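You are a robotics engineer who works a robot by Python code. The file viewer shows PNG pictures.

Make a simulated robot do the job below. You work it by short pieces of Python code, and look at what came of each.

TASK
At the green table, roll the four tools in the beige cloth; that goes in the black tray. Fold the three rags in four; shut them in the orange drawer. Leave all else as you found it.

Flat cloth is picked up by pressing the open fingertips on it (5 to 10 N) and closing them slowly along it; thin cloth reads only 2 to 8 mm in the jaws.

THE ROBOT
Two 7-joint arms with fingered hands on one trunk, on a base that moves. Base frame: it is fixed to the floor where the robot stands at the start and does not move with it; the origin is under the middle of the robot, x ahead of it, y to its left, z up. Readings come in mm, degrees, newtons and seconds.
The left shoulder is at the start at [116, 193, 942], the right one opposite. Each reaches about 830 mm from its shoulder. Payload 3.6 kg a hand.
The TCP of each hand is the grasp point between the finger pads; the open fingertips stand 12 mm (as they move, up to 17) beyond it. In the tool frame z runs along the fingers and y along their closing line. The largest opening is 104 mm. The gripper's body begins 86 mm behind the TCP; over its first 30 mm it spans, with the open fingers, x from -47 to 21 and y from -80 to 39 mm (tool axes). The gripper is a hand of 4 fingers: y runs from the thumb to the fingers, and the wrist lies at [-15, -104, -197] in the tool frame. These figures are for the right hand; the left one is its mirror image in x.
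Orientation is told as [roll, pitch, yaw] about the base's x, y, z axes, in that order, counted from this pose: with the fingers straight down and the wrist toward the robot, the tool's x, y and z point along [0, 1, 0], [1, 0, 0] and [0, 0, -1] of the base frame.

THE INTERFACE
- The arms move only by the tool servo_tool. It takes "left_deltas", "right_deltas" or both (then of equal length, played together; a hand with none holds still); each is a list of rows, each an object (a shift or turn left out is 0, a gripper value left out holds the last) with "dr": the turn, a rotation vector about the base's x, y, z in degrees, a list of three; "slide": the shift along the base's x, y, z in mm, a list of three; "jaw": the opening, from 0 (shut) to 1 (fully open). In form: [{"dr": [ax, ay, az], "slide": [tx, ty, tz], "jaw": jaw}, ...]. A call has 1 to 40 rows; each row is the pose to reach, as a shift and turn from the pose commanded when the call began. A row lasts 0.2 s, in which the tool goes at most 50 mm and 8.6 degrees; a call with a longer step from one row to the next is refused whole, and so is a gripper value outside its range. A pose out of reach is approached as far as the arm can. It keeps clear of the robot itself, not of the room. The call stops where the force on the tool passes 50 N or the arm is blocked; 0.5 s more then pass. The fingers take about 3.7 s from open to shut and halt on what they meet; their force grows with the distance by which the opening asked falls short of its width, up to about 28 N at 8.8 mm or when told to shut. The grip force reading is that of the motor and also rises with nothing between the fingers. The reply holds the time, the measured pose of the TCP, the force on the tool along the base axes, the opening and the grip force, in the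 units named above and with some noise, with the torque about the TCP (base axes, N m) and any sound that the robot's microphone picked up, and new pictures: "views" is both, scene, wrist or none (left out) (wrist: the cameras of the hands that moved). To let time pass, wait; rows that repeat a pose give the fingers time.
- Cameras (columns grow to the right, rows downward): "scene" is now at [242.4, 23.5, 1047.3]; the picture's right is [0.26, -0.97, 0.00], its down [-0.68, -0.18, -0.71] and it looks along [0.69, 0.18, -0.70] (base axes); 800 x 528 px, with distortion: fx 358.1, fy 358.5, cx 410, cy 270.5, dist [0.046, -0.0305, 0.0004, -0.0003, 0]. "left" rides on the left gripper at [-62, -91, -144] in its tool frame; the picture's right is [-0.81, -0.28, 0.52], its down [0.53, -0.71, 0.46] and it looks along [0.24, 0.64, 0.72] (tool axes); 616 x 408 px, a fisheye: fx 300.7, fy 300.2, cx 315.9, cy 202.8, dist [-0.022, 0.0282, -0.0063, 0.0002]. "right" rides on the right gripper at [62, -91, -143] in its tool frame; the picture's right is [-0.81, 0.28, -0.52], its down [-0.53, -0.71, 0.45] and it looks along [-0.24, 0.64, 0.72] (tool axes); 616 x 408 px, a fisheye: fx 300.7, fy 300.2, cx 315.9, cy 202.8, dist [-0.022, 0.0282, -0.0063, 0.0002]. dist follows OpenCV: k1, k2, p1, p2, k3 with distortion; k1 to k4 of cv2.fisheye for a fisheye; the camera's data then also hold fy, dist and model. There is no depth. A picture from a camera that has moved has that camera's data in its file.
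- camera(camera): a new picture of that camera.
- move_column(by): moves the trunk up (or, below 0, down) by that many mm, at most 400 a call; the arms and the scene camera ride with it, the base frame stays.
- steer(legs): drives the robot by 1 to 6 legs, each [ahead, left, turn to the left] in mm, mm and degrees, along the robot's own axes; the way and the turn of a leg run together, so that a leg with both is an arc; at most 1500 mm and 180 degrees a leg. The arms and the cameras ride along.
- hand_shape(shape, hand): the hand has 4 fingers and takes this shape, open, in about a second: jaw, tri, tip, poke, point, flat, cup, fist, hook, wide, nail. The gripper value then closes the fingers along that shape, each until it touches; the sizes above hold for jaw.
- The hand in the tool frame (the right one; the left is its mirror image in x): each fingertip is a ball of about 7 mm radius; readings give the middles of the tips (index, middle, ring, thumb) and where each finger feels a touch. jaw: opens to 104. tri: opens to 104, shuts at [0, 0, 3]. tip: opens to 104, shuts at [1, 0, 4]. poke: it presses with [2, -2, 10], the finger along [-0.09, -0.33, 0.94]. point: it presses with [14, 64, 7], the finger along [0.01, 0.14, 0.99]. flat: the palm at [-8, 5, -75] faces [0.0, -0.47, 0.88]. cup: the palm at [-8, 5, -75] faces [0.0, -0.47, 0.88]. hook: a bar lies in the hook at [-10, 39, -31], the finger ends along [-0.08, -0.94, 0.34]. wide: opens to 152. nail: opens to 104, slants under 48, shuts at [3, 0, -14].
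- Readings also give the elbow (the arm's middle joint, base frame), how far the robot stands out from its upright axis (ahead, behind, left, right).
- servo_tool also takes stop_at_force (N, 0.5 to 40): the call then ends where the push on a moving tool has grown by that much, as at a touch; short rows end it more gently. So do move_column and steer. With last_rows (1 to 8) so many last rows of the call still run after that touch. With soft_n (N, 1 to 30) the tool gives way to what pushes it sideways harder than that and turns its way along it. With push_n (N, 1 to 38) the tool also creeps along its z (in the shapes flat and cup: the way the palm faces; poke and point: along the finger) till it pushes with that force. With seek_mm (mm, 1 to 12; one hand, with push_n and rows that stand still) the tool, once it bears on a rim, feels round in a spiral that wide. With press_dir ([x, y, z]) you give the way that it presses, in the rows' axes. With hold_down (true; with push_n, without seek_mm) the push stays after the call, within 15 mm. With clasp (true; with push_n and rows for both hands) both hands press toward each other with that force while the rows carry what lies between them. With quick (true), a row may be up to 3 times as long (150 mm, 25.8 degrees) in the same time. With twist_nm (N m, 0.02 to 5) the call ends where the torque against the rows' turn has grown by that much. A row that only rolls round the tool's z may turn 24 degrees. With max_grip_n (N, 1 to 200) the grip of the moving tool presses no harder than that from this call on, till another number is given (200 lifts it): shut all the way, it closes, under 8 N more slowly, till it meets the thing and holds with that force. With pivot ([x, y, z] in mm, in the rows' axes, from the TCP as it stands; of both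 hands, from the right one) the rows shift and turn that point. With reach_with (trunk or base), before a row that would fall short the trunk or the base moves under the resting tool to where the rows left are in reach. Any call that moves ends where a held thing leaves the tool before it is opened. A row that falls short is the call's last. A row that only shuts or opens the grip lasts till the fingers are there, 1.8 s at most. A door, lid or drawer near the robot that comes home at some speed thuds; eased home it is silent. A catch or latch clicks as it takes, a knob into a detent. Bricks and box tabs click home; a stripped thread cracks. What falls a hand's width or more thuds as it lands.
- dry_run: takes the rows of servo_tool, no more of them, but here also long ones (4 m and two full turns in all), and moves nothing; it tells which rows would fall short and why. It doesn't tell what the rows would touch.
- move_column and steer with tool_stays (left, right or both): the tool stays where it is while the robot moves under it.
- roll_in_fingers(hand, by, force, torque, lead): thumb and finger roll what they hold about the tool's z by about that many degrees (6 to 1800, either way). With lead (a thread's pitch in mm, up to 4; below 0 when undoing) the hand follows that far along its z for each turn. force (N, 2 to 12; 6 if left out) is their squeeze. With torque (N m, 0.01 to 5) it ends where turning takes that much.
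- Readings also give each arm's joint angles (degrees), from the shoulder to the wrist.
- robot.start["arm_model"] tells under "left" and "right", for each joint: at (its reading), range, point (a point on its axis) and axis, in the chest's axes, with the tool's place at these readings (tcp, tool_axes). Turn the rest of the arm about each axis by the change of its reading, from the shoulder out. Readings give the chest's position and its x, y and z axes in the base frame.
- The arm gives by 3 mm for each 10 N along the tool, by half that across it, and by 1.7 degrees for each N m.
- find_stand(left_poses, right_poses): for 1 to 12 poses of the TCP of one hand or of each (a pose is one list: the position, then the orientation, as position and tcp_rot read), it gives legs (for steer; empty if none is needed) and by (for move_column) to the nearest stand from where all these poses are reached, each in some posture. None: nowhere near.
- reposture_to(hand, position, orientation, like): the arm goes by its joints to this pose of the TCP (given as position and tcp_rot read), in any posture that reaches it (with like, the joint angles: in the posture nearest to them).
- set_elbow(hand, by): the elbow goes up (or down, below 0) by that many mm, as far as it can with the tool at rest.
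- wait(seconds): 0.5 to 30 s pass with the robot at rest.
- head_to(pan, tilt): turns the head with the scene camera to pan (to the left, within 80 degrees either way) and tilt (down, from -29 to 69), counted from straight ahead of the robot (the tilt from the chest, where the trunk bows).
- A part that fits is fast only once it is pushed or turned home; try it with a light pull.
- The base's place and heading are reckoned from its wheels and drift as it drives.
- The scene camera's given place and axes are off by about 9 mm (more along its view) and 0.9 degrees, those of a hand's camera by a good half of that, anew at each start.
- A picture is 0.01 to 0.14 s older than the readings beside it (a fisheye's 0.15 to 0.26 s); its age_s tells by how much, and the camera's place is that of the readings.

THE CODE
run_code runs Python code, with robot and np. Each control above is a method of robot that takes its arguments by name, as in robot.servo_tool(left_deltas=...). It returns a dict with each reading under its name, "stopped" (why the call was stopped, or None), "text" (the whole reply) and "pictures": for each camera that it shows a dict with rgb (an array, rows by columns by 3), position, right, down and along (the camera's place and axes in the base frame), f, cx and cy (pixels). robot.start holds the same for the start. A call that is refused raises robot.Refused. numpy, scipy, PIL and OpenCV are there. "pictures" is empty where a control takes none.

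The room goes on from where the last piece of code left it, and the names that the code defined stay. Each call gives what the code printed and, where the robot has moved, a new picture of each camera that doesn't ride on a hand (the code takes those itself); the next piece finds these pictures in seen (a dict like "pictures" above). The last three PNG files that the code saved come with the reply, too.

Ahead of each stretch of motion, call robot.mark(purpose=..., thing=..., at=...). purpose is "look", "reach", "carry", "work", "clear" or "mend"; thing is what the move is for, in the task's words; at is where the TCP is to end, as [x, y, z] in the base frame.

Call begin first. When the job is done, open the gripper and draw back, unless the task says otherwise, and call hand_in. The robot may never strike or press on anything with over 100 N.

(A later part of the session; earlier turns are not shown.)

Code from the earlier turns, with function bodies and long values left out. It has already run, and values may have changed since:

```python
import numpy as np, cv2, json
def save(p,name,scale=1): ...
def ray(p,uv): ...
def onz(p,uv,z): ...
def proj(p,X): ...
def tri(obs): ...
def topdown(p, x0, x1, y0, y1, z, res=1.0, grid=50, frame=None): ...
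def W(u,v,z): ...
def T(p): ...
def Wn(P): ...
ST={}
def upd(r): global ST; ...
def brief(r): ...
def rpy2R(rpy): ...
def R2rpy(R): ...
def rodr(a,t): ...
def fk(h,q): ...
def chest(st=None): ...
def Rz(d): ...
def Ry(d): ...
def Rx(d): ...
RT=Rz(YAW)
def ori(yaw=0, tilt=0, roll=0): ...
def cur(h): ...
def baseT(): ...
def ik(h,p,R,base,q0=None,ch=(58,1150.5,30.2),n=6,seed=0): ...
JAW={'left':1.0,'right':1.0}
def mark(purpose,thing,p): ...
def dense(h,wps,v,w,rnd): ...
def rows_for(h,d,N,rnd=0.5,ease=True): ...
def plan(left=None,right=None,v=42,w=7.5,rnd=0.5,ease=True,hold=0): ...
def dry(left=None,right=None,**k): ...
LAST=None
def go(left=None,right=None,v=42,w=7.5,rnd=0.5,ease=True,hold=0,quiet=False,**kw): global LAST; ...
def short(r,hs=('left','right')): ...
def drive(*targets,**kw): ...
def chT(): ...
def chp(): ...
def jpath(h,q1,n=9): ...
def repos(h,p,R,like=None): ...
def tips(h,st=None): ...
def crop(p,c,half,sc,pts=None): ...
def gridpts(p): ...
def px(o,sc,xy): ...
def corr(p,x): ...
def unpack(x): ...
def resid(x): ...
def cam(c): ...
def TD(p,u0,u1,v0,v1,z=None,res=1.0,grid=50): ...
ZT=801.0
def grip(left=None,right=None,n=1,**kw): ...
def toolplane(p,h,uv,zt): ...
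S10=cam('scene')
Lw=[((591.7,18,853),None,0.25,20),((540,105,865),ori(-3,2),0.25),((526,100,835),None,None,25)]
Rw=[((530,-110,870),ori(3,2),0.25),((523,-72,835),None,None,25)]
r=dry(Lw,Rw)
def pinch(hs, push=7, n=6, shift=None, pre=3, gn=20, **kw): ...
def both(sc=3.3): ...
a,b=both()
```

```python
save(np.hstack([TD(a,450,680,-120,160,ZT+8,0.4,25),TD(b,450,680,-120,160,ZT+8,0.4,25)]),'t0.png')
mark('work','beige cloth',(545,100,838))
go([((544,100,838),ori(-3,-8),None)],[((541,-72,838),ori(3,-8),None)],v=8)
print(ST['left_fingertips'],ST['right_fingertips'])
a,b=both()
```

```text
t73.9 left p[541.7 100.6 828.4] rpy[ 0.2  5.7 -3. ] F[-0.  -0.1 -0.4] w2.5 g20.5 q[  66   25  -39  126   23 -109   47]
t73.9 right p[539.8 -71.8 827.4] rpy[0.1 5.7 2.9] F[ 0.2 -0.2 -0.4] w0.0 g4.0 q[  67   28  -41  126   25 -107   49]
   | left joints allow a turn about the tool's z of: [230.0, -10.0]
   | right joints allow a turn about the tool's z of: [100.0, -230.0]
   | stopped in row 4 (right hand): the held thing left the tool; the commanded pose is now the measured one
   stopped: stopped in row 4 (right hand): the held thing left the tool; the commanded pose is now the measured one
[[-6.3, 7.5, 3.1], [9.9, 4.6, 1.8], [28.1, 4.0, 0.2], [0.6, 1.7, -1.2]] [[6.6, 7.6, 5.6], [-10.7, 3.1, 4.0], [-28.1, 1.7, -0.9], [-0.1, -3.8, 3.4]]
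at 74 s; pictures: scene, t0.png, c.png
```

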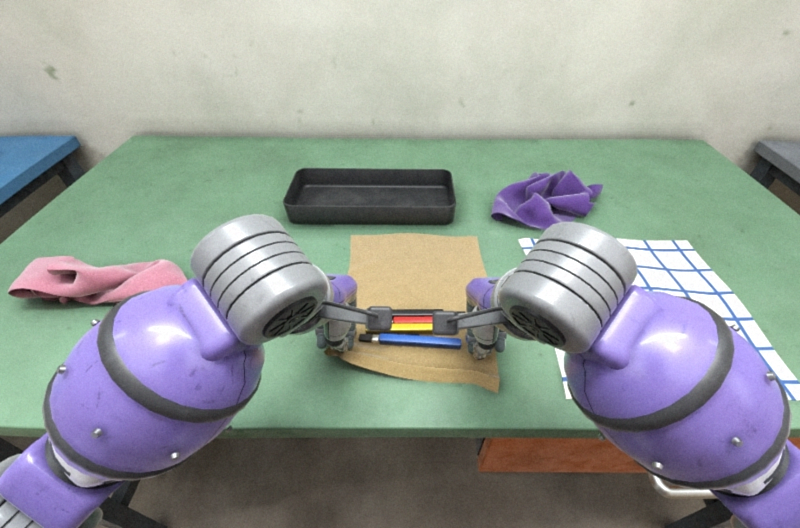

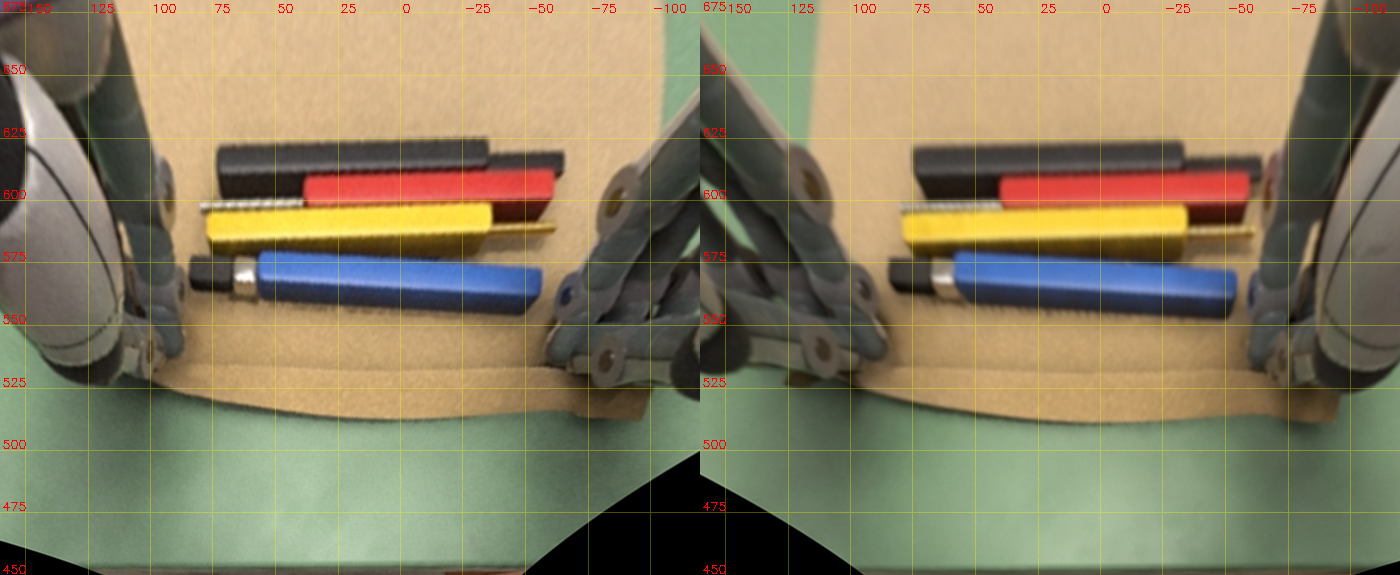

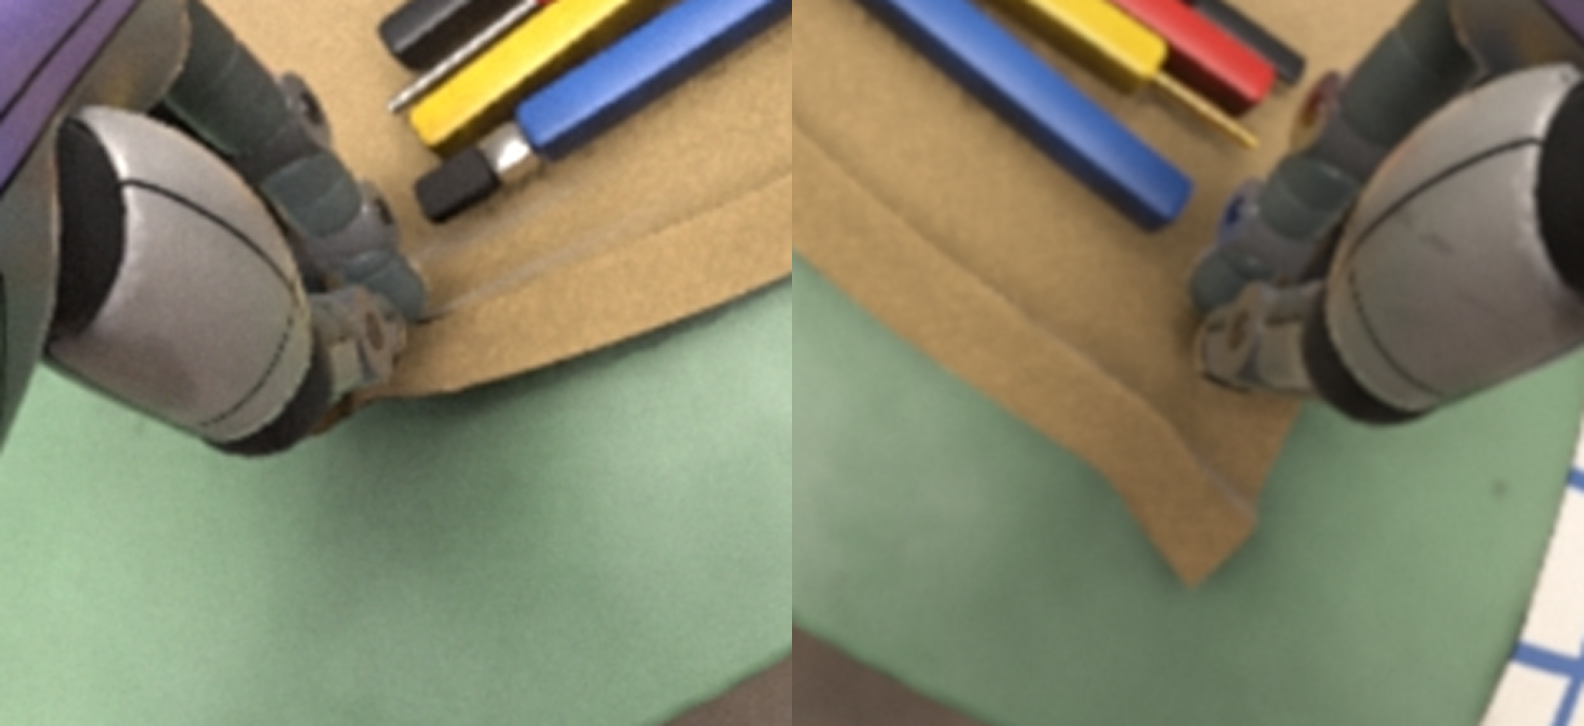

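```python
s_=cam('scene')
save(np.hstack([TD(a,450,650,-130,160,ZT+3,0.4,25),TD(b,450,650,-130,160,ZT+3,0.4,25)]),'t0.png')
for nm,pa,pb in [('corner',None,(1192-792,586))]:
    print(T(onz(b,[px((180,160),3.3,(1192-792,586)),px((180,160),3.3,(1255-792,520)),px((180,160),3.3,(1100-792,462))],ZT+2)))
save(a,'l.png',2)
```

```text
[[496.65 -92.24 803.  ]
 [515.19 -99.17 803.  ]
 [509.62 -64.47 803.  ]]
at 74 s; pictures: t0.png, l.png
```

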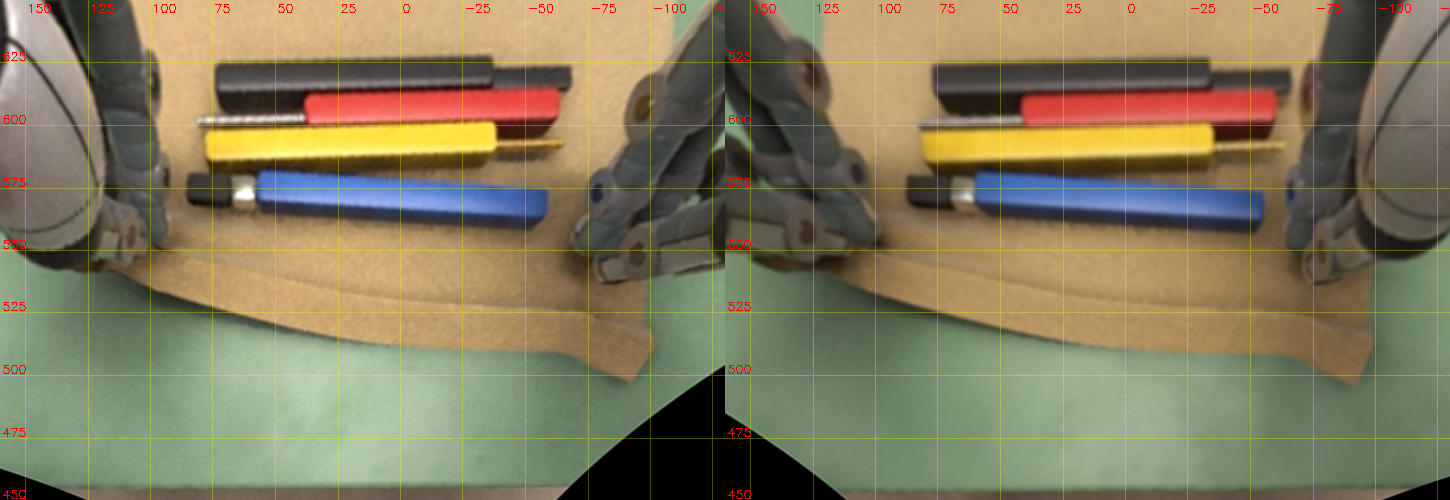

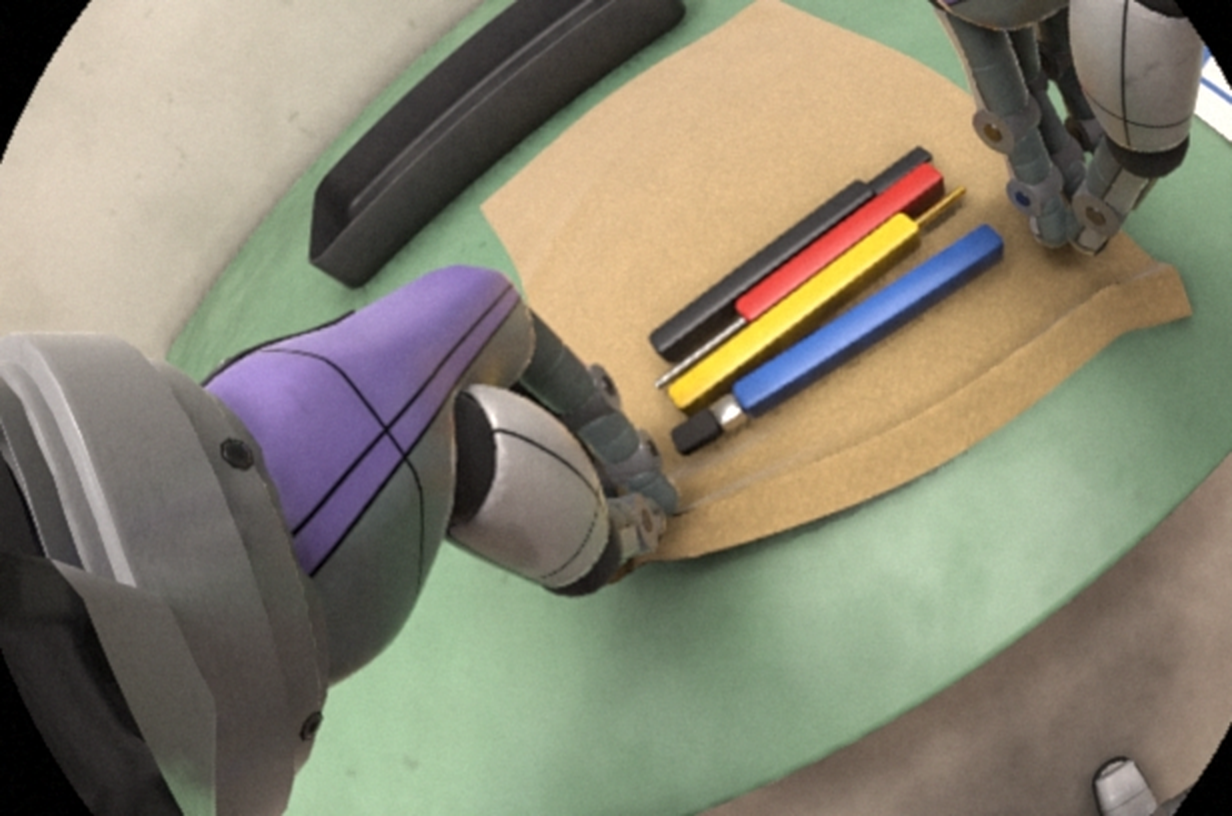

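```python
mark('mend','beige cloth',(529,-76,816))
go(right=[((529,-76,832),ori(3,2),0.34),((529,-76,817),None,None,6)],v=10,hold=1)
pinch(['right'],shift={'right':(10,0,0)},n=7,gn=20)
a,b=both();save(a,'l.png',2)
```

```text
t75.9 right p[529.  -76.3 816.7] rpy[ 0.1 -2.1  2.9] F[-0.1 -0.1  0.2] w35.3 g0.1 q[  61   32  -43  133   16 -100   51]
   | right joints allow a turn about the tool's z of: [20.0, -240.0]
t78.8 right p[539.1 -74.5 810.6] rpy[ 0.3 -2.4  3. ] F[-2.   1.5  8.2] w6.1 g20.1 q[ 61  32 -43 131  16 -98  51]
   | right joints allow a turn about the tool's z of: [20.0, -240.0]
right tips [[5.3, 7.2, 1.5], [-10.7, 8.4, 1.7], [-27.9, 5.1, 0.4], [-1.8, 0.1, -0.7]]
at 80 s; pictures: scene, c.png, l.png
```

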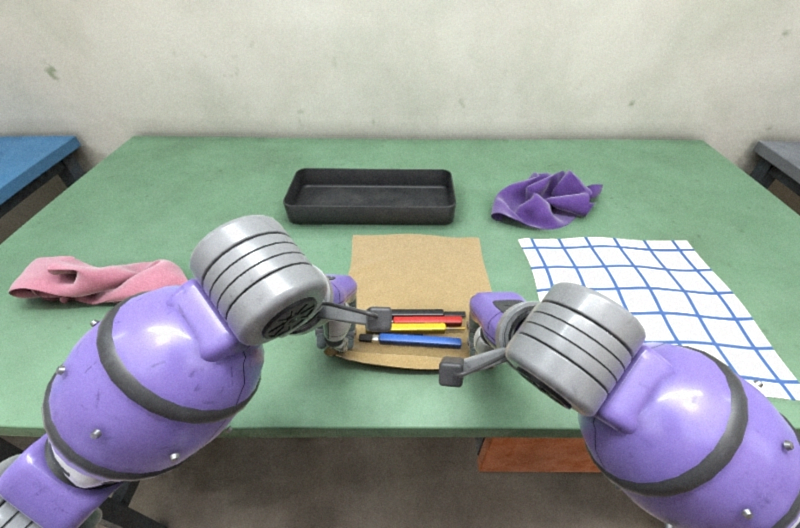

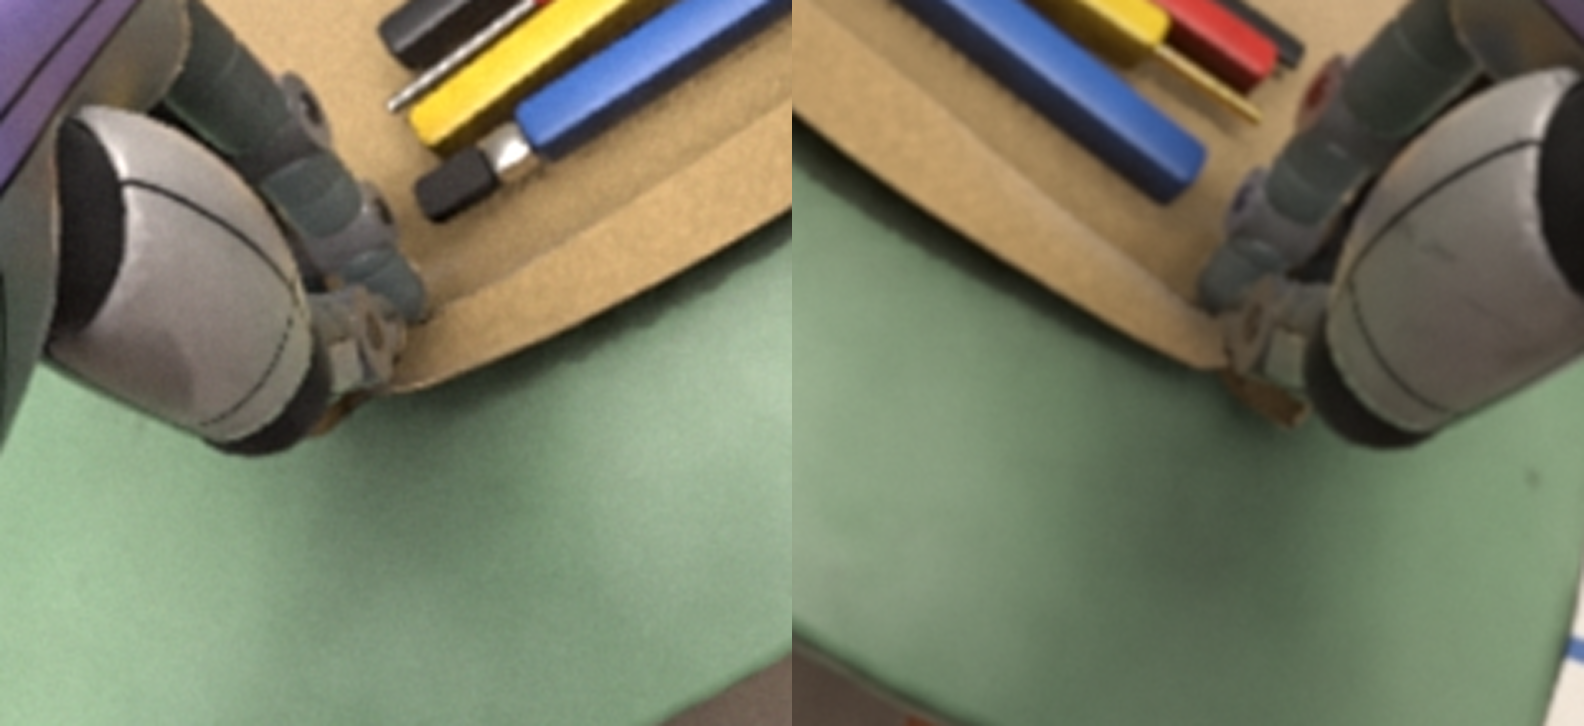

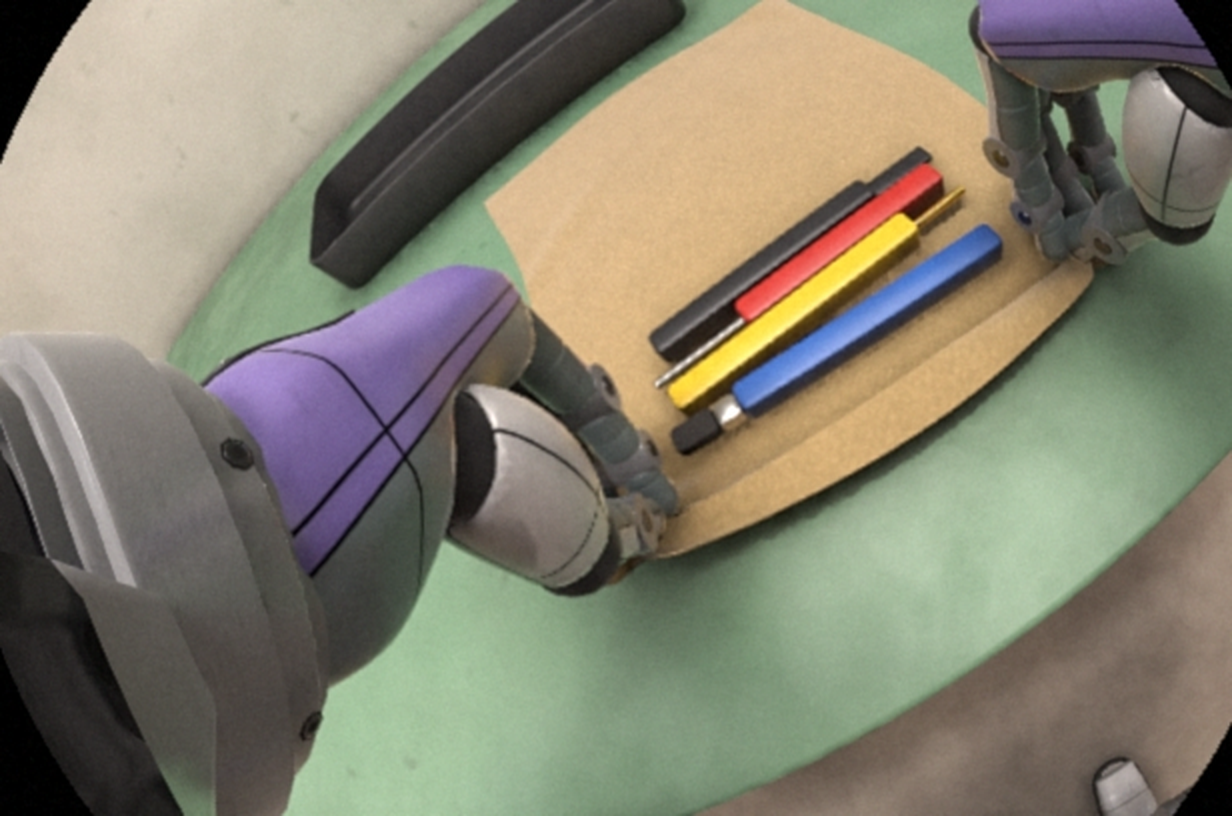

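```python
mark('work','beige cloth',(580,-74,852))
go(right=[((541,-74,829),ori(3,-6),None)],v=8)
if not LAST['stopped']:
    arc=[(555,845,-20),(580,852,-35)]
    Lw=[((u,100,z),ori(0,t),None) for u,z,t in arc];Rw=[((u,-74,z),ori(0,t),None) for u,z,t in arc]
    r=dry(Lw,Rw,v=10,w=5)
    if 'short' not in r['text']:
        go(Lw,Rw,v=10,w=5)
a,b=cam('left'),cam('right');save(a,'l.png',2);save(b,'r.png',2)
```

```text
t81.2 right p[541.1 -75.4 826. ] rpy[-0.3  6.2  3. ] F[ 0.2 -0.3 -0.2] w0.0 g20.6 q[  67   28  -40  126   26 -107   48]
   | right joints allow a turn about the tool's z of: [100.0, -230.0]
   | stopped in row 4 (right hand): the held thing left the tool; the commanded pose is now the measured one
   stopped: stopped in row 4 (right hand): the held thing left the tool; the commanded pose is now the measured one
at 81 s; pictures: scene, l.png, r.png
```

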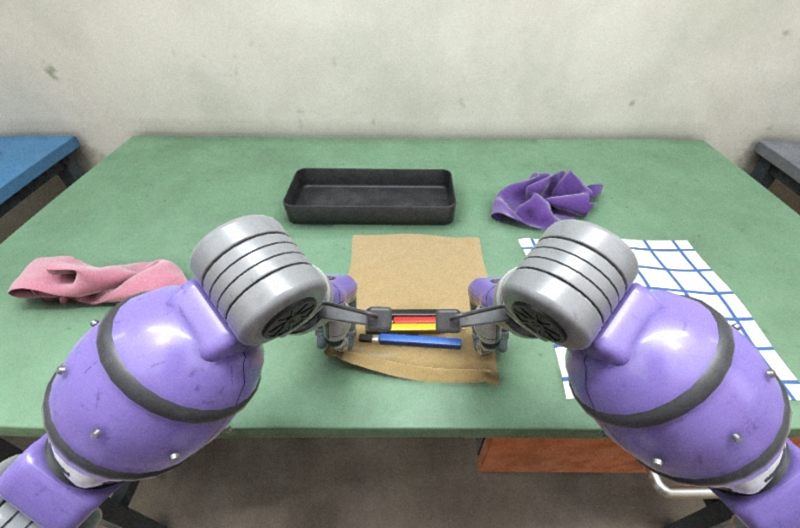

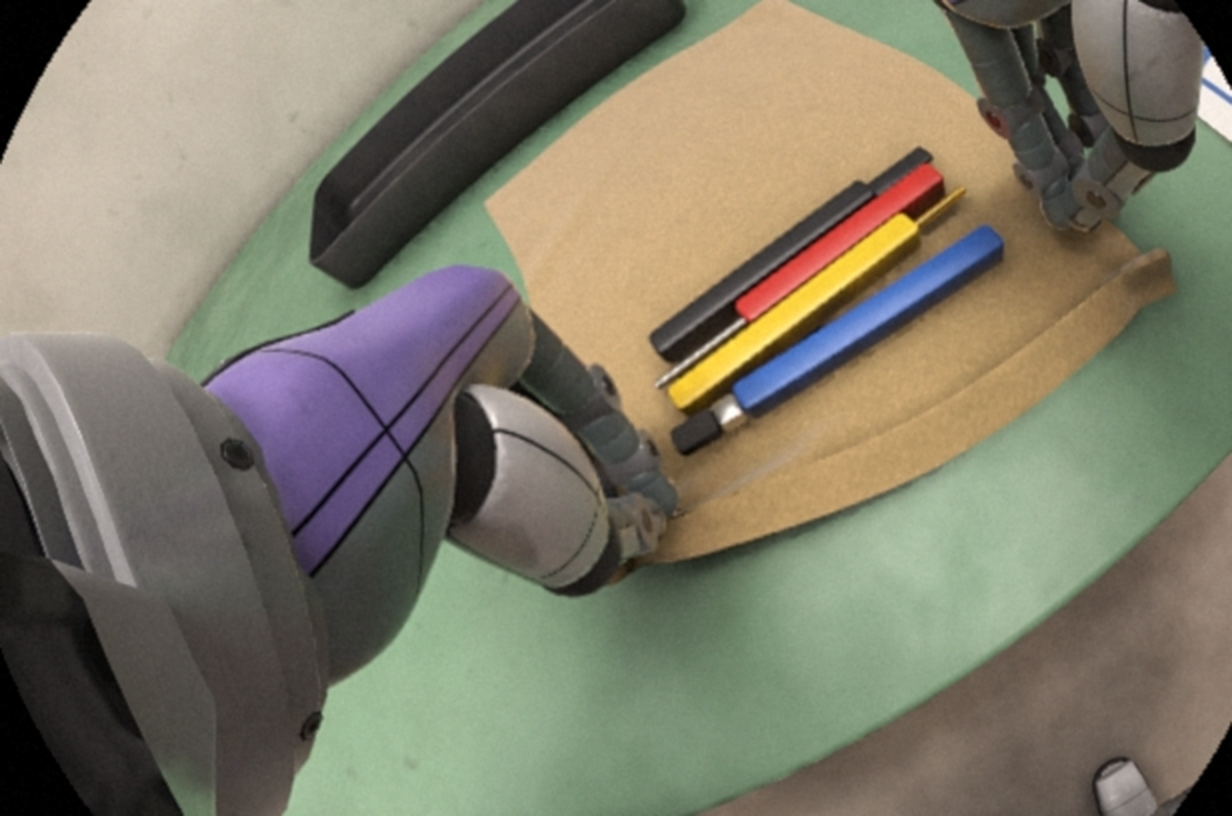

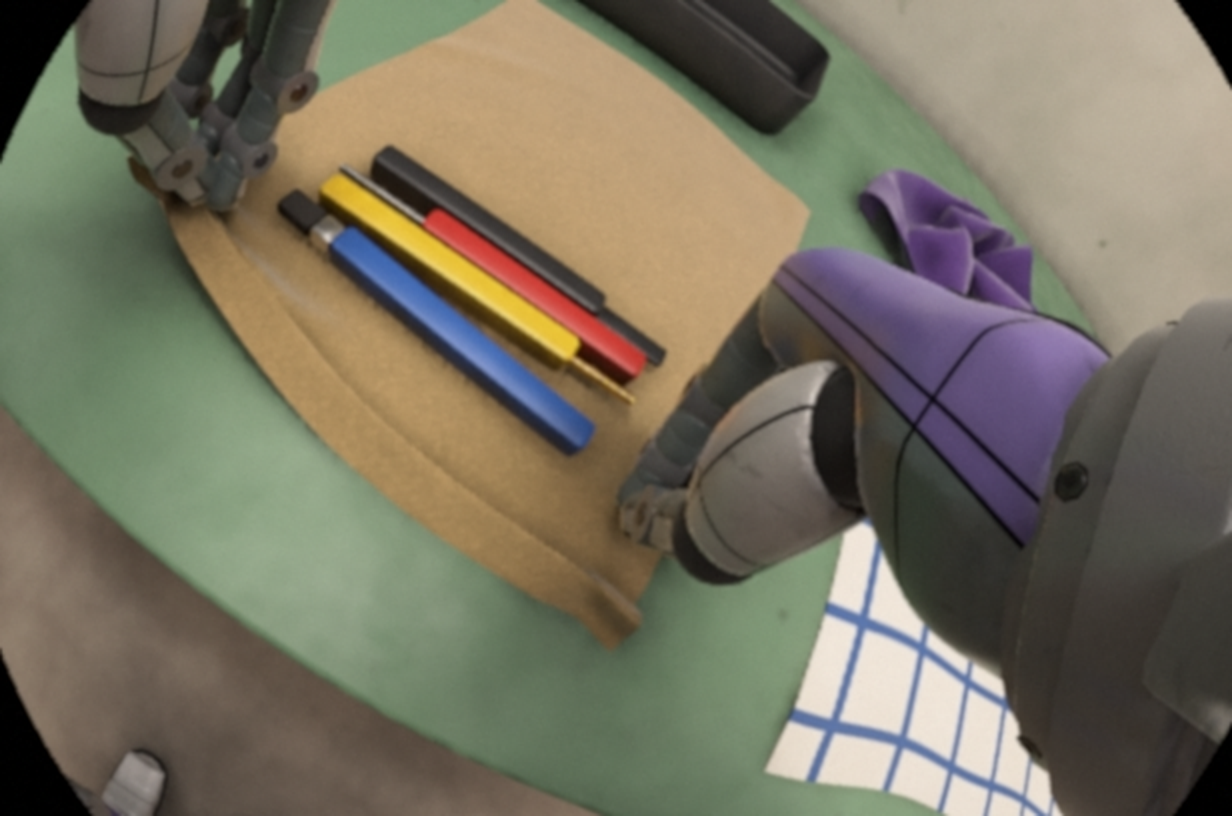

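```python
print(ST['left_fingertips'],ST['right_fingertips'],ST['left_width'],ST['left_finger_force'],ST['right_width'],ST['right_finger_force'])
print(LAST['text'])
def avg(c,n=6):
    ps=[cam(c) for _ in range(n)];p=dict(ps[-1]);p['rgb']=np.mean([q['rgb'] for q in ps],0).round().astype(np.uint8);return p
a=avg('left');b=avg('right')
save(np.hstack([crop(b,(100,85),(50,50),8,tips('left'))[0],crop(a,(545,105),(50,50),8,tips('right'))[0]]),'c.png')
save(np.hstack([crop(a,(325,260),(50,50),8,tips('left'))[0],crop(b,(320,275),(50,50),8,tips('right'))[0]]),'c2.png')
```

```text
[[-6.3, 7.5, 3.1], [9.9, 4.6, 1.8], [28.1, 4.0, 0.2], [0.6, 1.7, -1.2]] [[0.2, 8.0, 3.7], [-11.4, 4.2, 3.2], [-27.2, 0.8, -0.6], [-1.1, 1.0, 0.5]] 2.5 19.8 0.0 20.6
t: 81.2
left_position: [472.3, 283.8, 828.4]
left_tcp_rot: [0.2, 5.7, 17.5]
left_wrist_force: [-0.2, 0.2, -0.1]
left_wrist_torque: [-0.03, -0.04, -0.02]
left_width: 2.5
left_finger_force: 19.8
left_shape: jaw
left_fingertips: [[-6.3, 7.5, 3.1], [9.9, 4.6, 1.8], [28.1, 4.0, 0.2], [0.6, 1.7, -1.2]]
left_joint angles: [65.8, 25.0, -39.3, 125.8, 22.7, -108.7, 47.1]
left_elbow: [198.0, 421.0, 875.0]
right_position: [533.2, 118.9, 826.0]
right_tcp_rot: [-0.3, 6.2, 23.5]
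right_wrist_force: [0.3, -0.2, -0.2]
right_wrist_torque: [0.05, 0.03, 0.02]
right_width: 0.0
right_finger_force: 20.6
right_shape: jaw
right_fingertips: [[0.2, 8.0, 3.7], [-11.4, 4.2, 3.2], [-27.2, 0.8, -0.6], [-1.1, 1.0, 0.5]]
right_joint angles: [66.7, 27.9, -40.4, 125.9, 25.5, -107.0, 48.3]
right_elbow: [416.0, -169.0, 882.0]
right joints allow a turn about the tool's z of: [100.0, -230.0]
trunk travel left (down, up): [-337.0, 200.0]
robot x, y, heading: [61.3, 41.2, 20.2]
stands out: [520.0, 280.0, 380.0, 400.0]
chest position: [121.1, 64.4, 1115.5]
chest axes: [[0.7922, 0.293, -0.5354], [-0.3468, 0.9379, 0.0], [0.5022, 0.1857, 0.8446]]
head pan, tilt: [0.0, 44.9]
stopped in row 4 (right hand): the held thing left the tool; the commanded pose is now the measured one
at 81 s; pictures: c.png, c2.png
```

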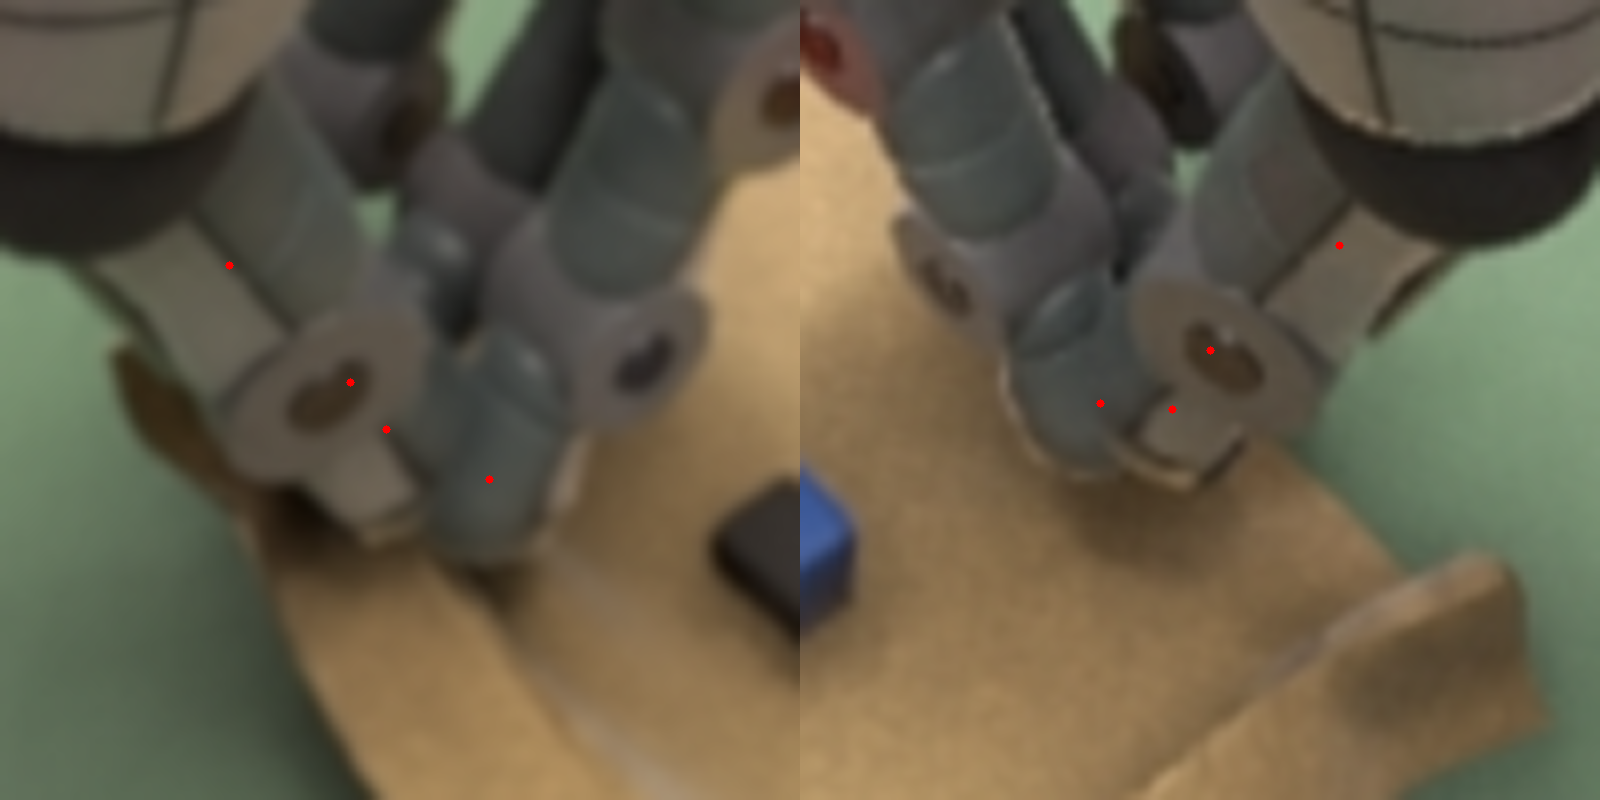

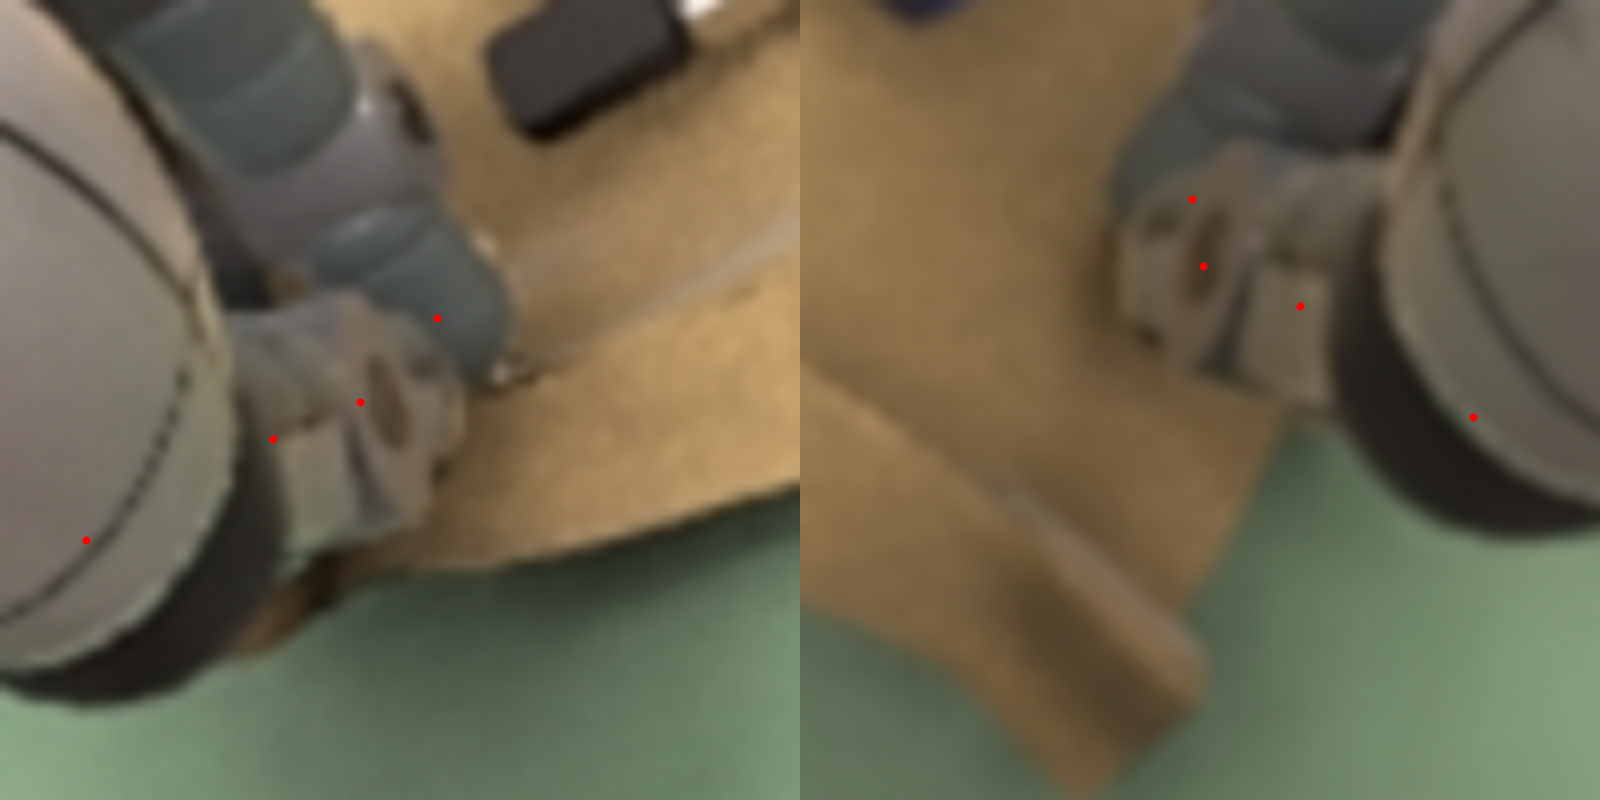

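```python
mark('mend','beige cloth',(505,-70,835))
Lw=[((555,100,845),ori(0,-18),None),((570,100,851),ori(0,-26),None)]
Rw=[((530,-85,840),ori(3,0),0.2),((505,-85,840),ori(3,5),0.4)]
r=dry(Lw,Rw,v=10,w=5)
if 'short' not in r['text']:
    go(Lw,Rw,v=10,w=5)
a,b=cam('left'),cam('right');save(a,'l.png',2);save(b,'r.png',2)
```

```text
rows 6 every row is in reach
left fingertips at the last pose, as now bent (base frame): [[506.0, 289.0, 845.0], [499.0, 304.0, 847.0], [492.0, 321.0, 849.0], [501.0, 295.0, 851.0]]
right fingertips at the last pose, as now bent (base frame): [[510.0, 102.0, 837.0], [511.0, 89.0, 837.0], [517.0, 73.0, 840.0], [505.0, 96.0, 840.0]]
t83.2 left p[569.8  99.7 851.7] rpy[-0.3 26.3 -0.2] F[-0.3  0.1 -1. ] w1.4 g19.6 q[  86   25  -47  102   50 -112   53]
t83.2 right p[505.1 -85.4 840.6] rpy[ 0.  -5.1  2.9] F[-0.  -0.1  0.2] w38.5 g0.1 q[  59   34  -42  142   15 -104   53]
   | left joints allow a turn about the tool's z of: [130.0, -110.0]
   | right joints allow a turn about the tool's z of: [10.0, -210.0]
at 84 s; pictures: scene, l.png, r.png
```

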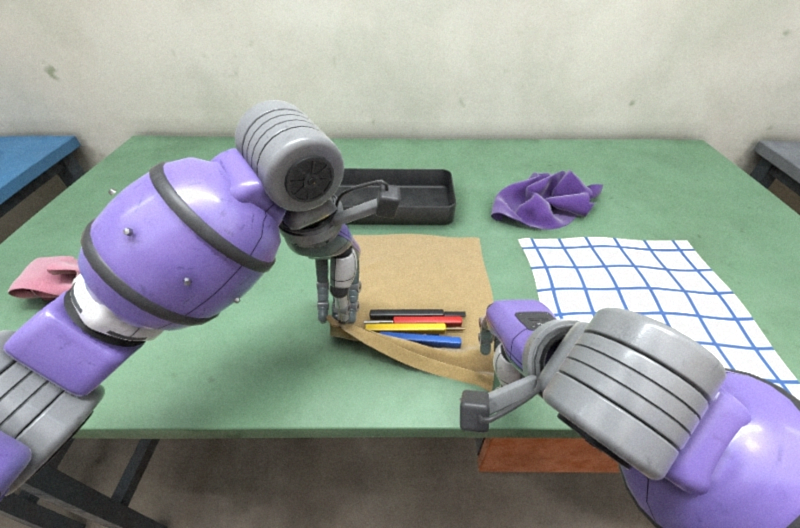

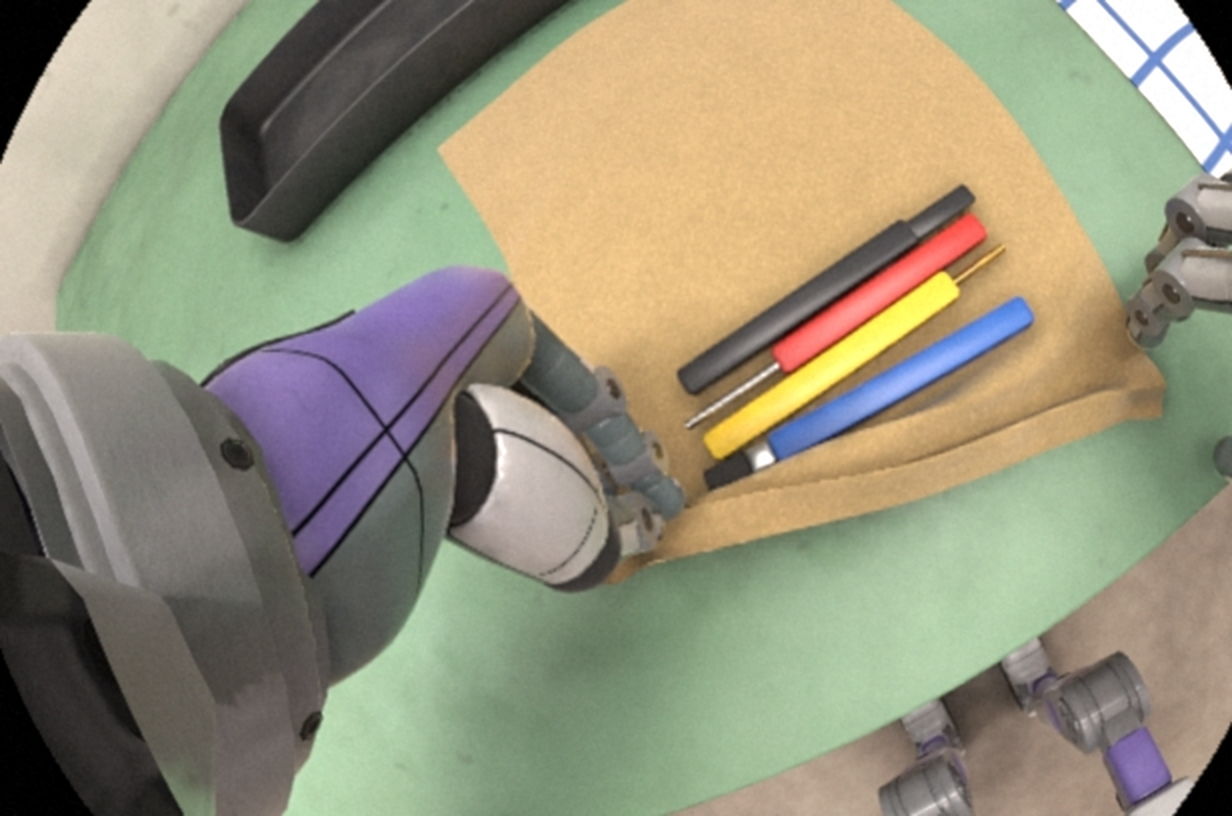

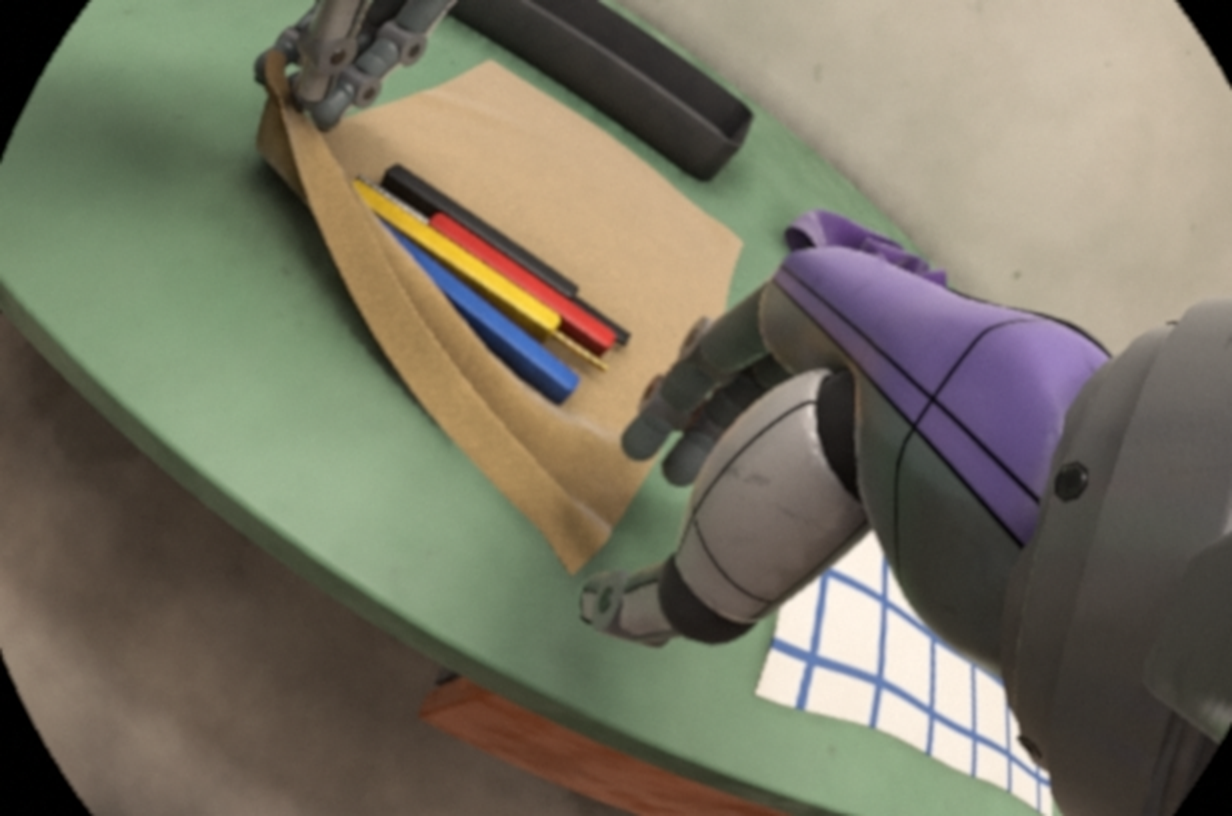

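```python
def curve3d(pa,A,pb,B,n=200):
    A=np.array(A,float);B=np.array(B,float)
    t=np.linspace(0,len(B)-1,n);Bi=np.stack([np.interp(t,np.arange(len(B)),B[:,k]) for k in range(2)],1)
    db=ray(pb,Bi);out=[]
    for uv,da in zip(A,ray(pa,A)):
        nrm=np.cross(da,db);nrm/=np.linalg.norm(nrm,axis=1,keepdims=True)
        d=np.abs(nrm@(pb['position']-pa['position']));i=np.argmin(d)
        X,e=tri([(pa,uv),(pb,Bi[i])]);out.append(np.r_[T(X),e[0]])
    return np.array(out)
Aed=np.array([(700,556),(800,526),(900,493),(1000,461),(1070,436),(1120,420),(1162,416)])/2
Bed=np.array([(283,125),(310,210),(345,290),(385,360),(430,420),(480,475),(530,520),(572,571)])/2
print(curve3d(a,Aed,b,Bed))
Ac=np.array([(800,485),(900,460),(1000,424),(1070,396),(1120,387),(1165,386)])/2
Bc=np.array([(320,150),(360,215),(395,275),(430,345),(475,405),(530,460),(575,505),(612,535)])/2
print(curve3d(a,Ac,b,Bc))
print(T(onz(a,[(1025/2,311/2),(780/2,447/2)],ZT+8)))
```

```text
[[552.74  91.56 842.04   0.2 ]
 [544.3   61.12 821.69   0.  ]
 [534.49  24.54 804.34   0.2 ]
 [522.57 -16.31 796.59   0.2 ]
 [514.28 -46.88 796.87   0.1 ]
 [507.46 -68.44 799.87   0.  ]
 [498.42 -84.88 803.22   0.2 ]]
[[556.39  53.72 829.39   0.2 ]
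 [545.54  20.09 820.16   0.  ]
 [535.21 -20.77 806.36   0.2 ]
 [528.   -52.29 804.57   0.1 ]
 [519.49 -71.   809.34   0.  ]
 [510.36 -84.13 818.36   0.1 ]]
[[564.14 -53.15 809.  ]
 [572.24  54.15 809.  ]]
at 84 s; pictures: none, as the robot has not moved
```

```python
mark('mend','beige cloth',(545,-77,816))
go(right=[((545,-77,838),ori(0,2),0.5),((545,-77,817),None,None,7)],v=16,hold=1)
pinch(['right'],shift={'right':(9,0,0)},n=11,gn=20,push=7)
a,b=cam('left'),cam('right');save(np.hstack([crop(a,(530,190),(85,85),4.5)[0],crop(b,(300,250),(85,85),4.5)[0]]),'c.png')
```

```text
t85.3 right p[544.8 -76.8 816.6] rpy[ 0.1 -2.1  0.2] F[ 0.2 -0.1  0.1] w50.8 g0.1 q[  62   30  -43  130   15 -101   52]
   | right joints allow a turn about the tool's z of: [20.0, -230.0]
t90.6 right p[554.2 -76.6 811. ] rpy[ 0.2 -2.5  0.2] F[-1.2 -1.2  8.6] w6.5 g20.4 q[ 62  30 -43 128  14 -99  51]
   | right_touch: [[9.6, 8.7, 10.9], -, -, -]
   | right joints allow a turn about the tool's z of: [20.0, -230.0]
right tips [[5.9, 9.0, 3.0], [-11.4, 8.9, 2.4], [-28.1, 7.5, -0.5], [0.9, -2.0, 1.1]]
at 91 s; pictures: scene, c.png
```

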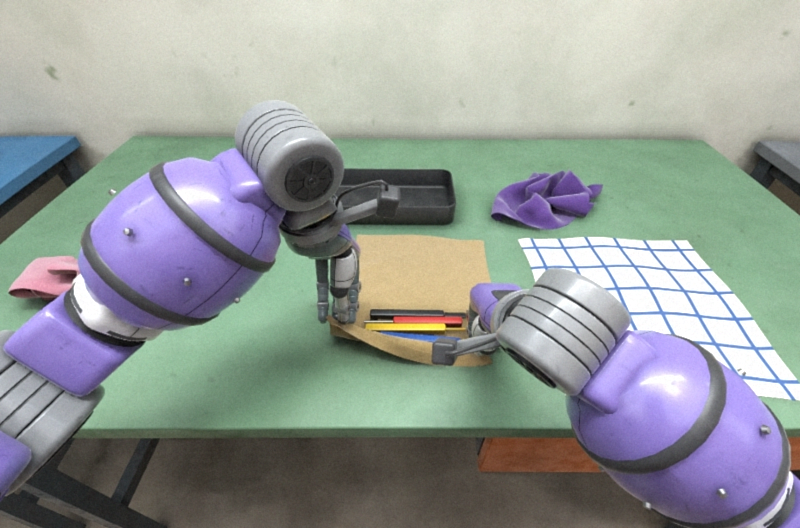

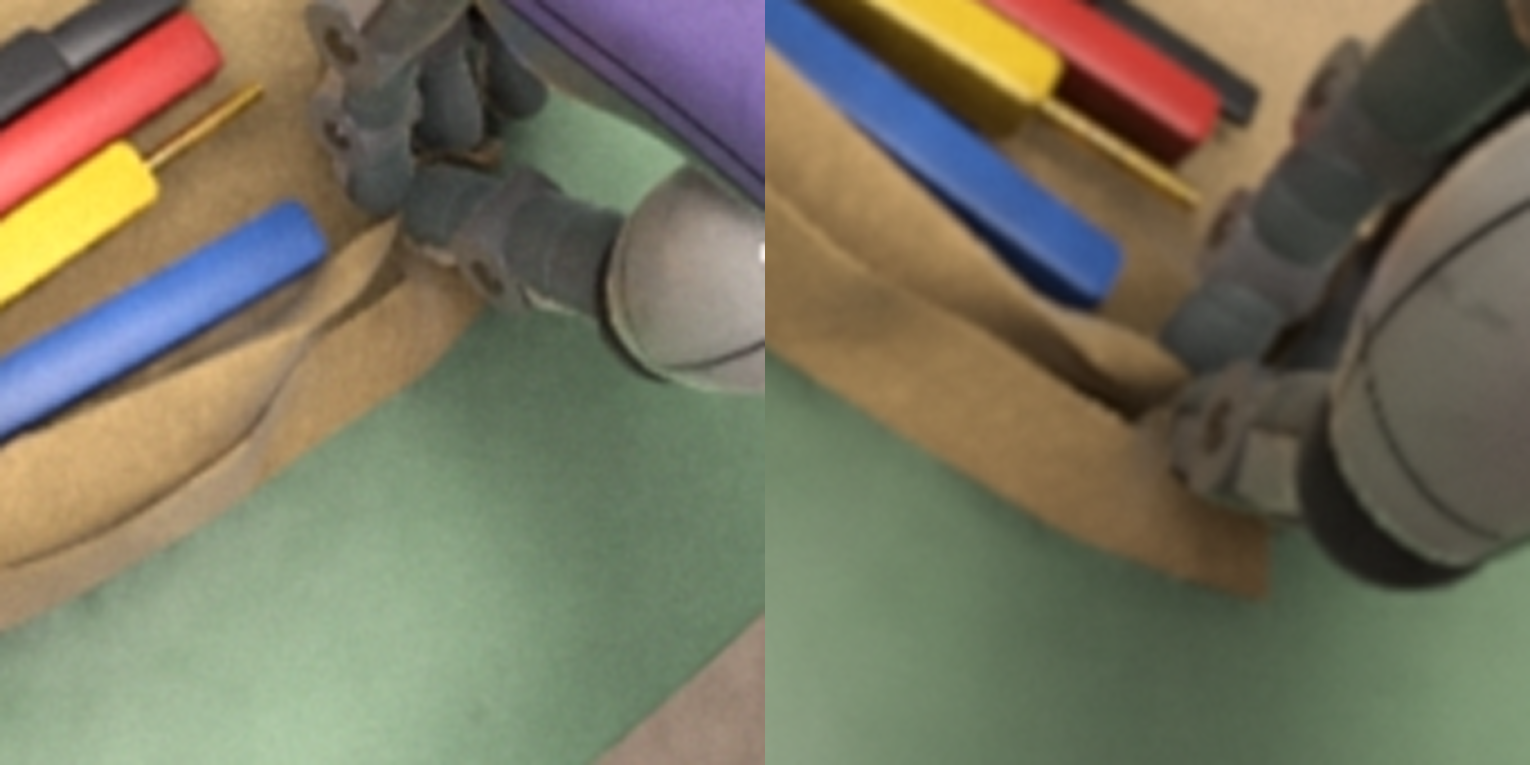

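```python
mark('work','beige cloth',(556,-77,838))
go(right=[((555,-77,838),None,None)],v=4,ease=False)
print(ST['right_fingertips'])
a,b=cam('left'),cam('right');save(np.hstack([crop(a,(530,190),(85,85),4.5)[0],crop(b,(300,250),(85,85),4.5)[0]]),'c.png')
```

```text
t92.9 right p[554.7 -77.2 835.1] rpy[ 0.1 -2.1  0.3] F[ 0.   0.  -0.2] w4.0 g20.0 q[  65   29  -41  129   17 -103   50]
   | right joints allow a turn about the tool's z of: [20.0, -230.0]
[[5.6, 10.8, 3.9], [-11.2, 9.5, 2.9], [-27.9, 6.0, 0.5], [-0.8, -0.6, 0.8]]
at 95 s; pictures: scene, c.png
```

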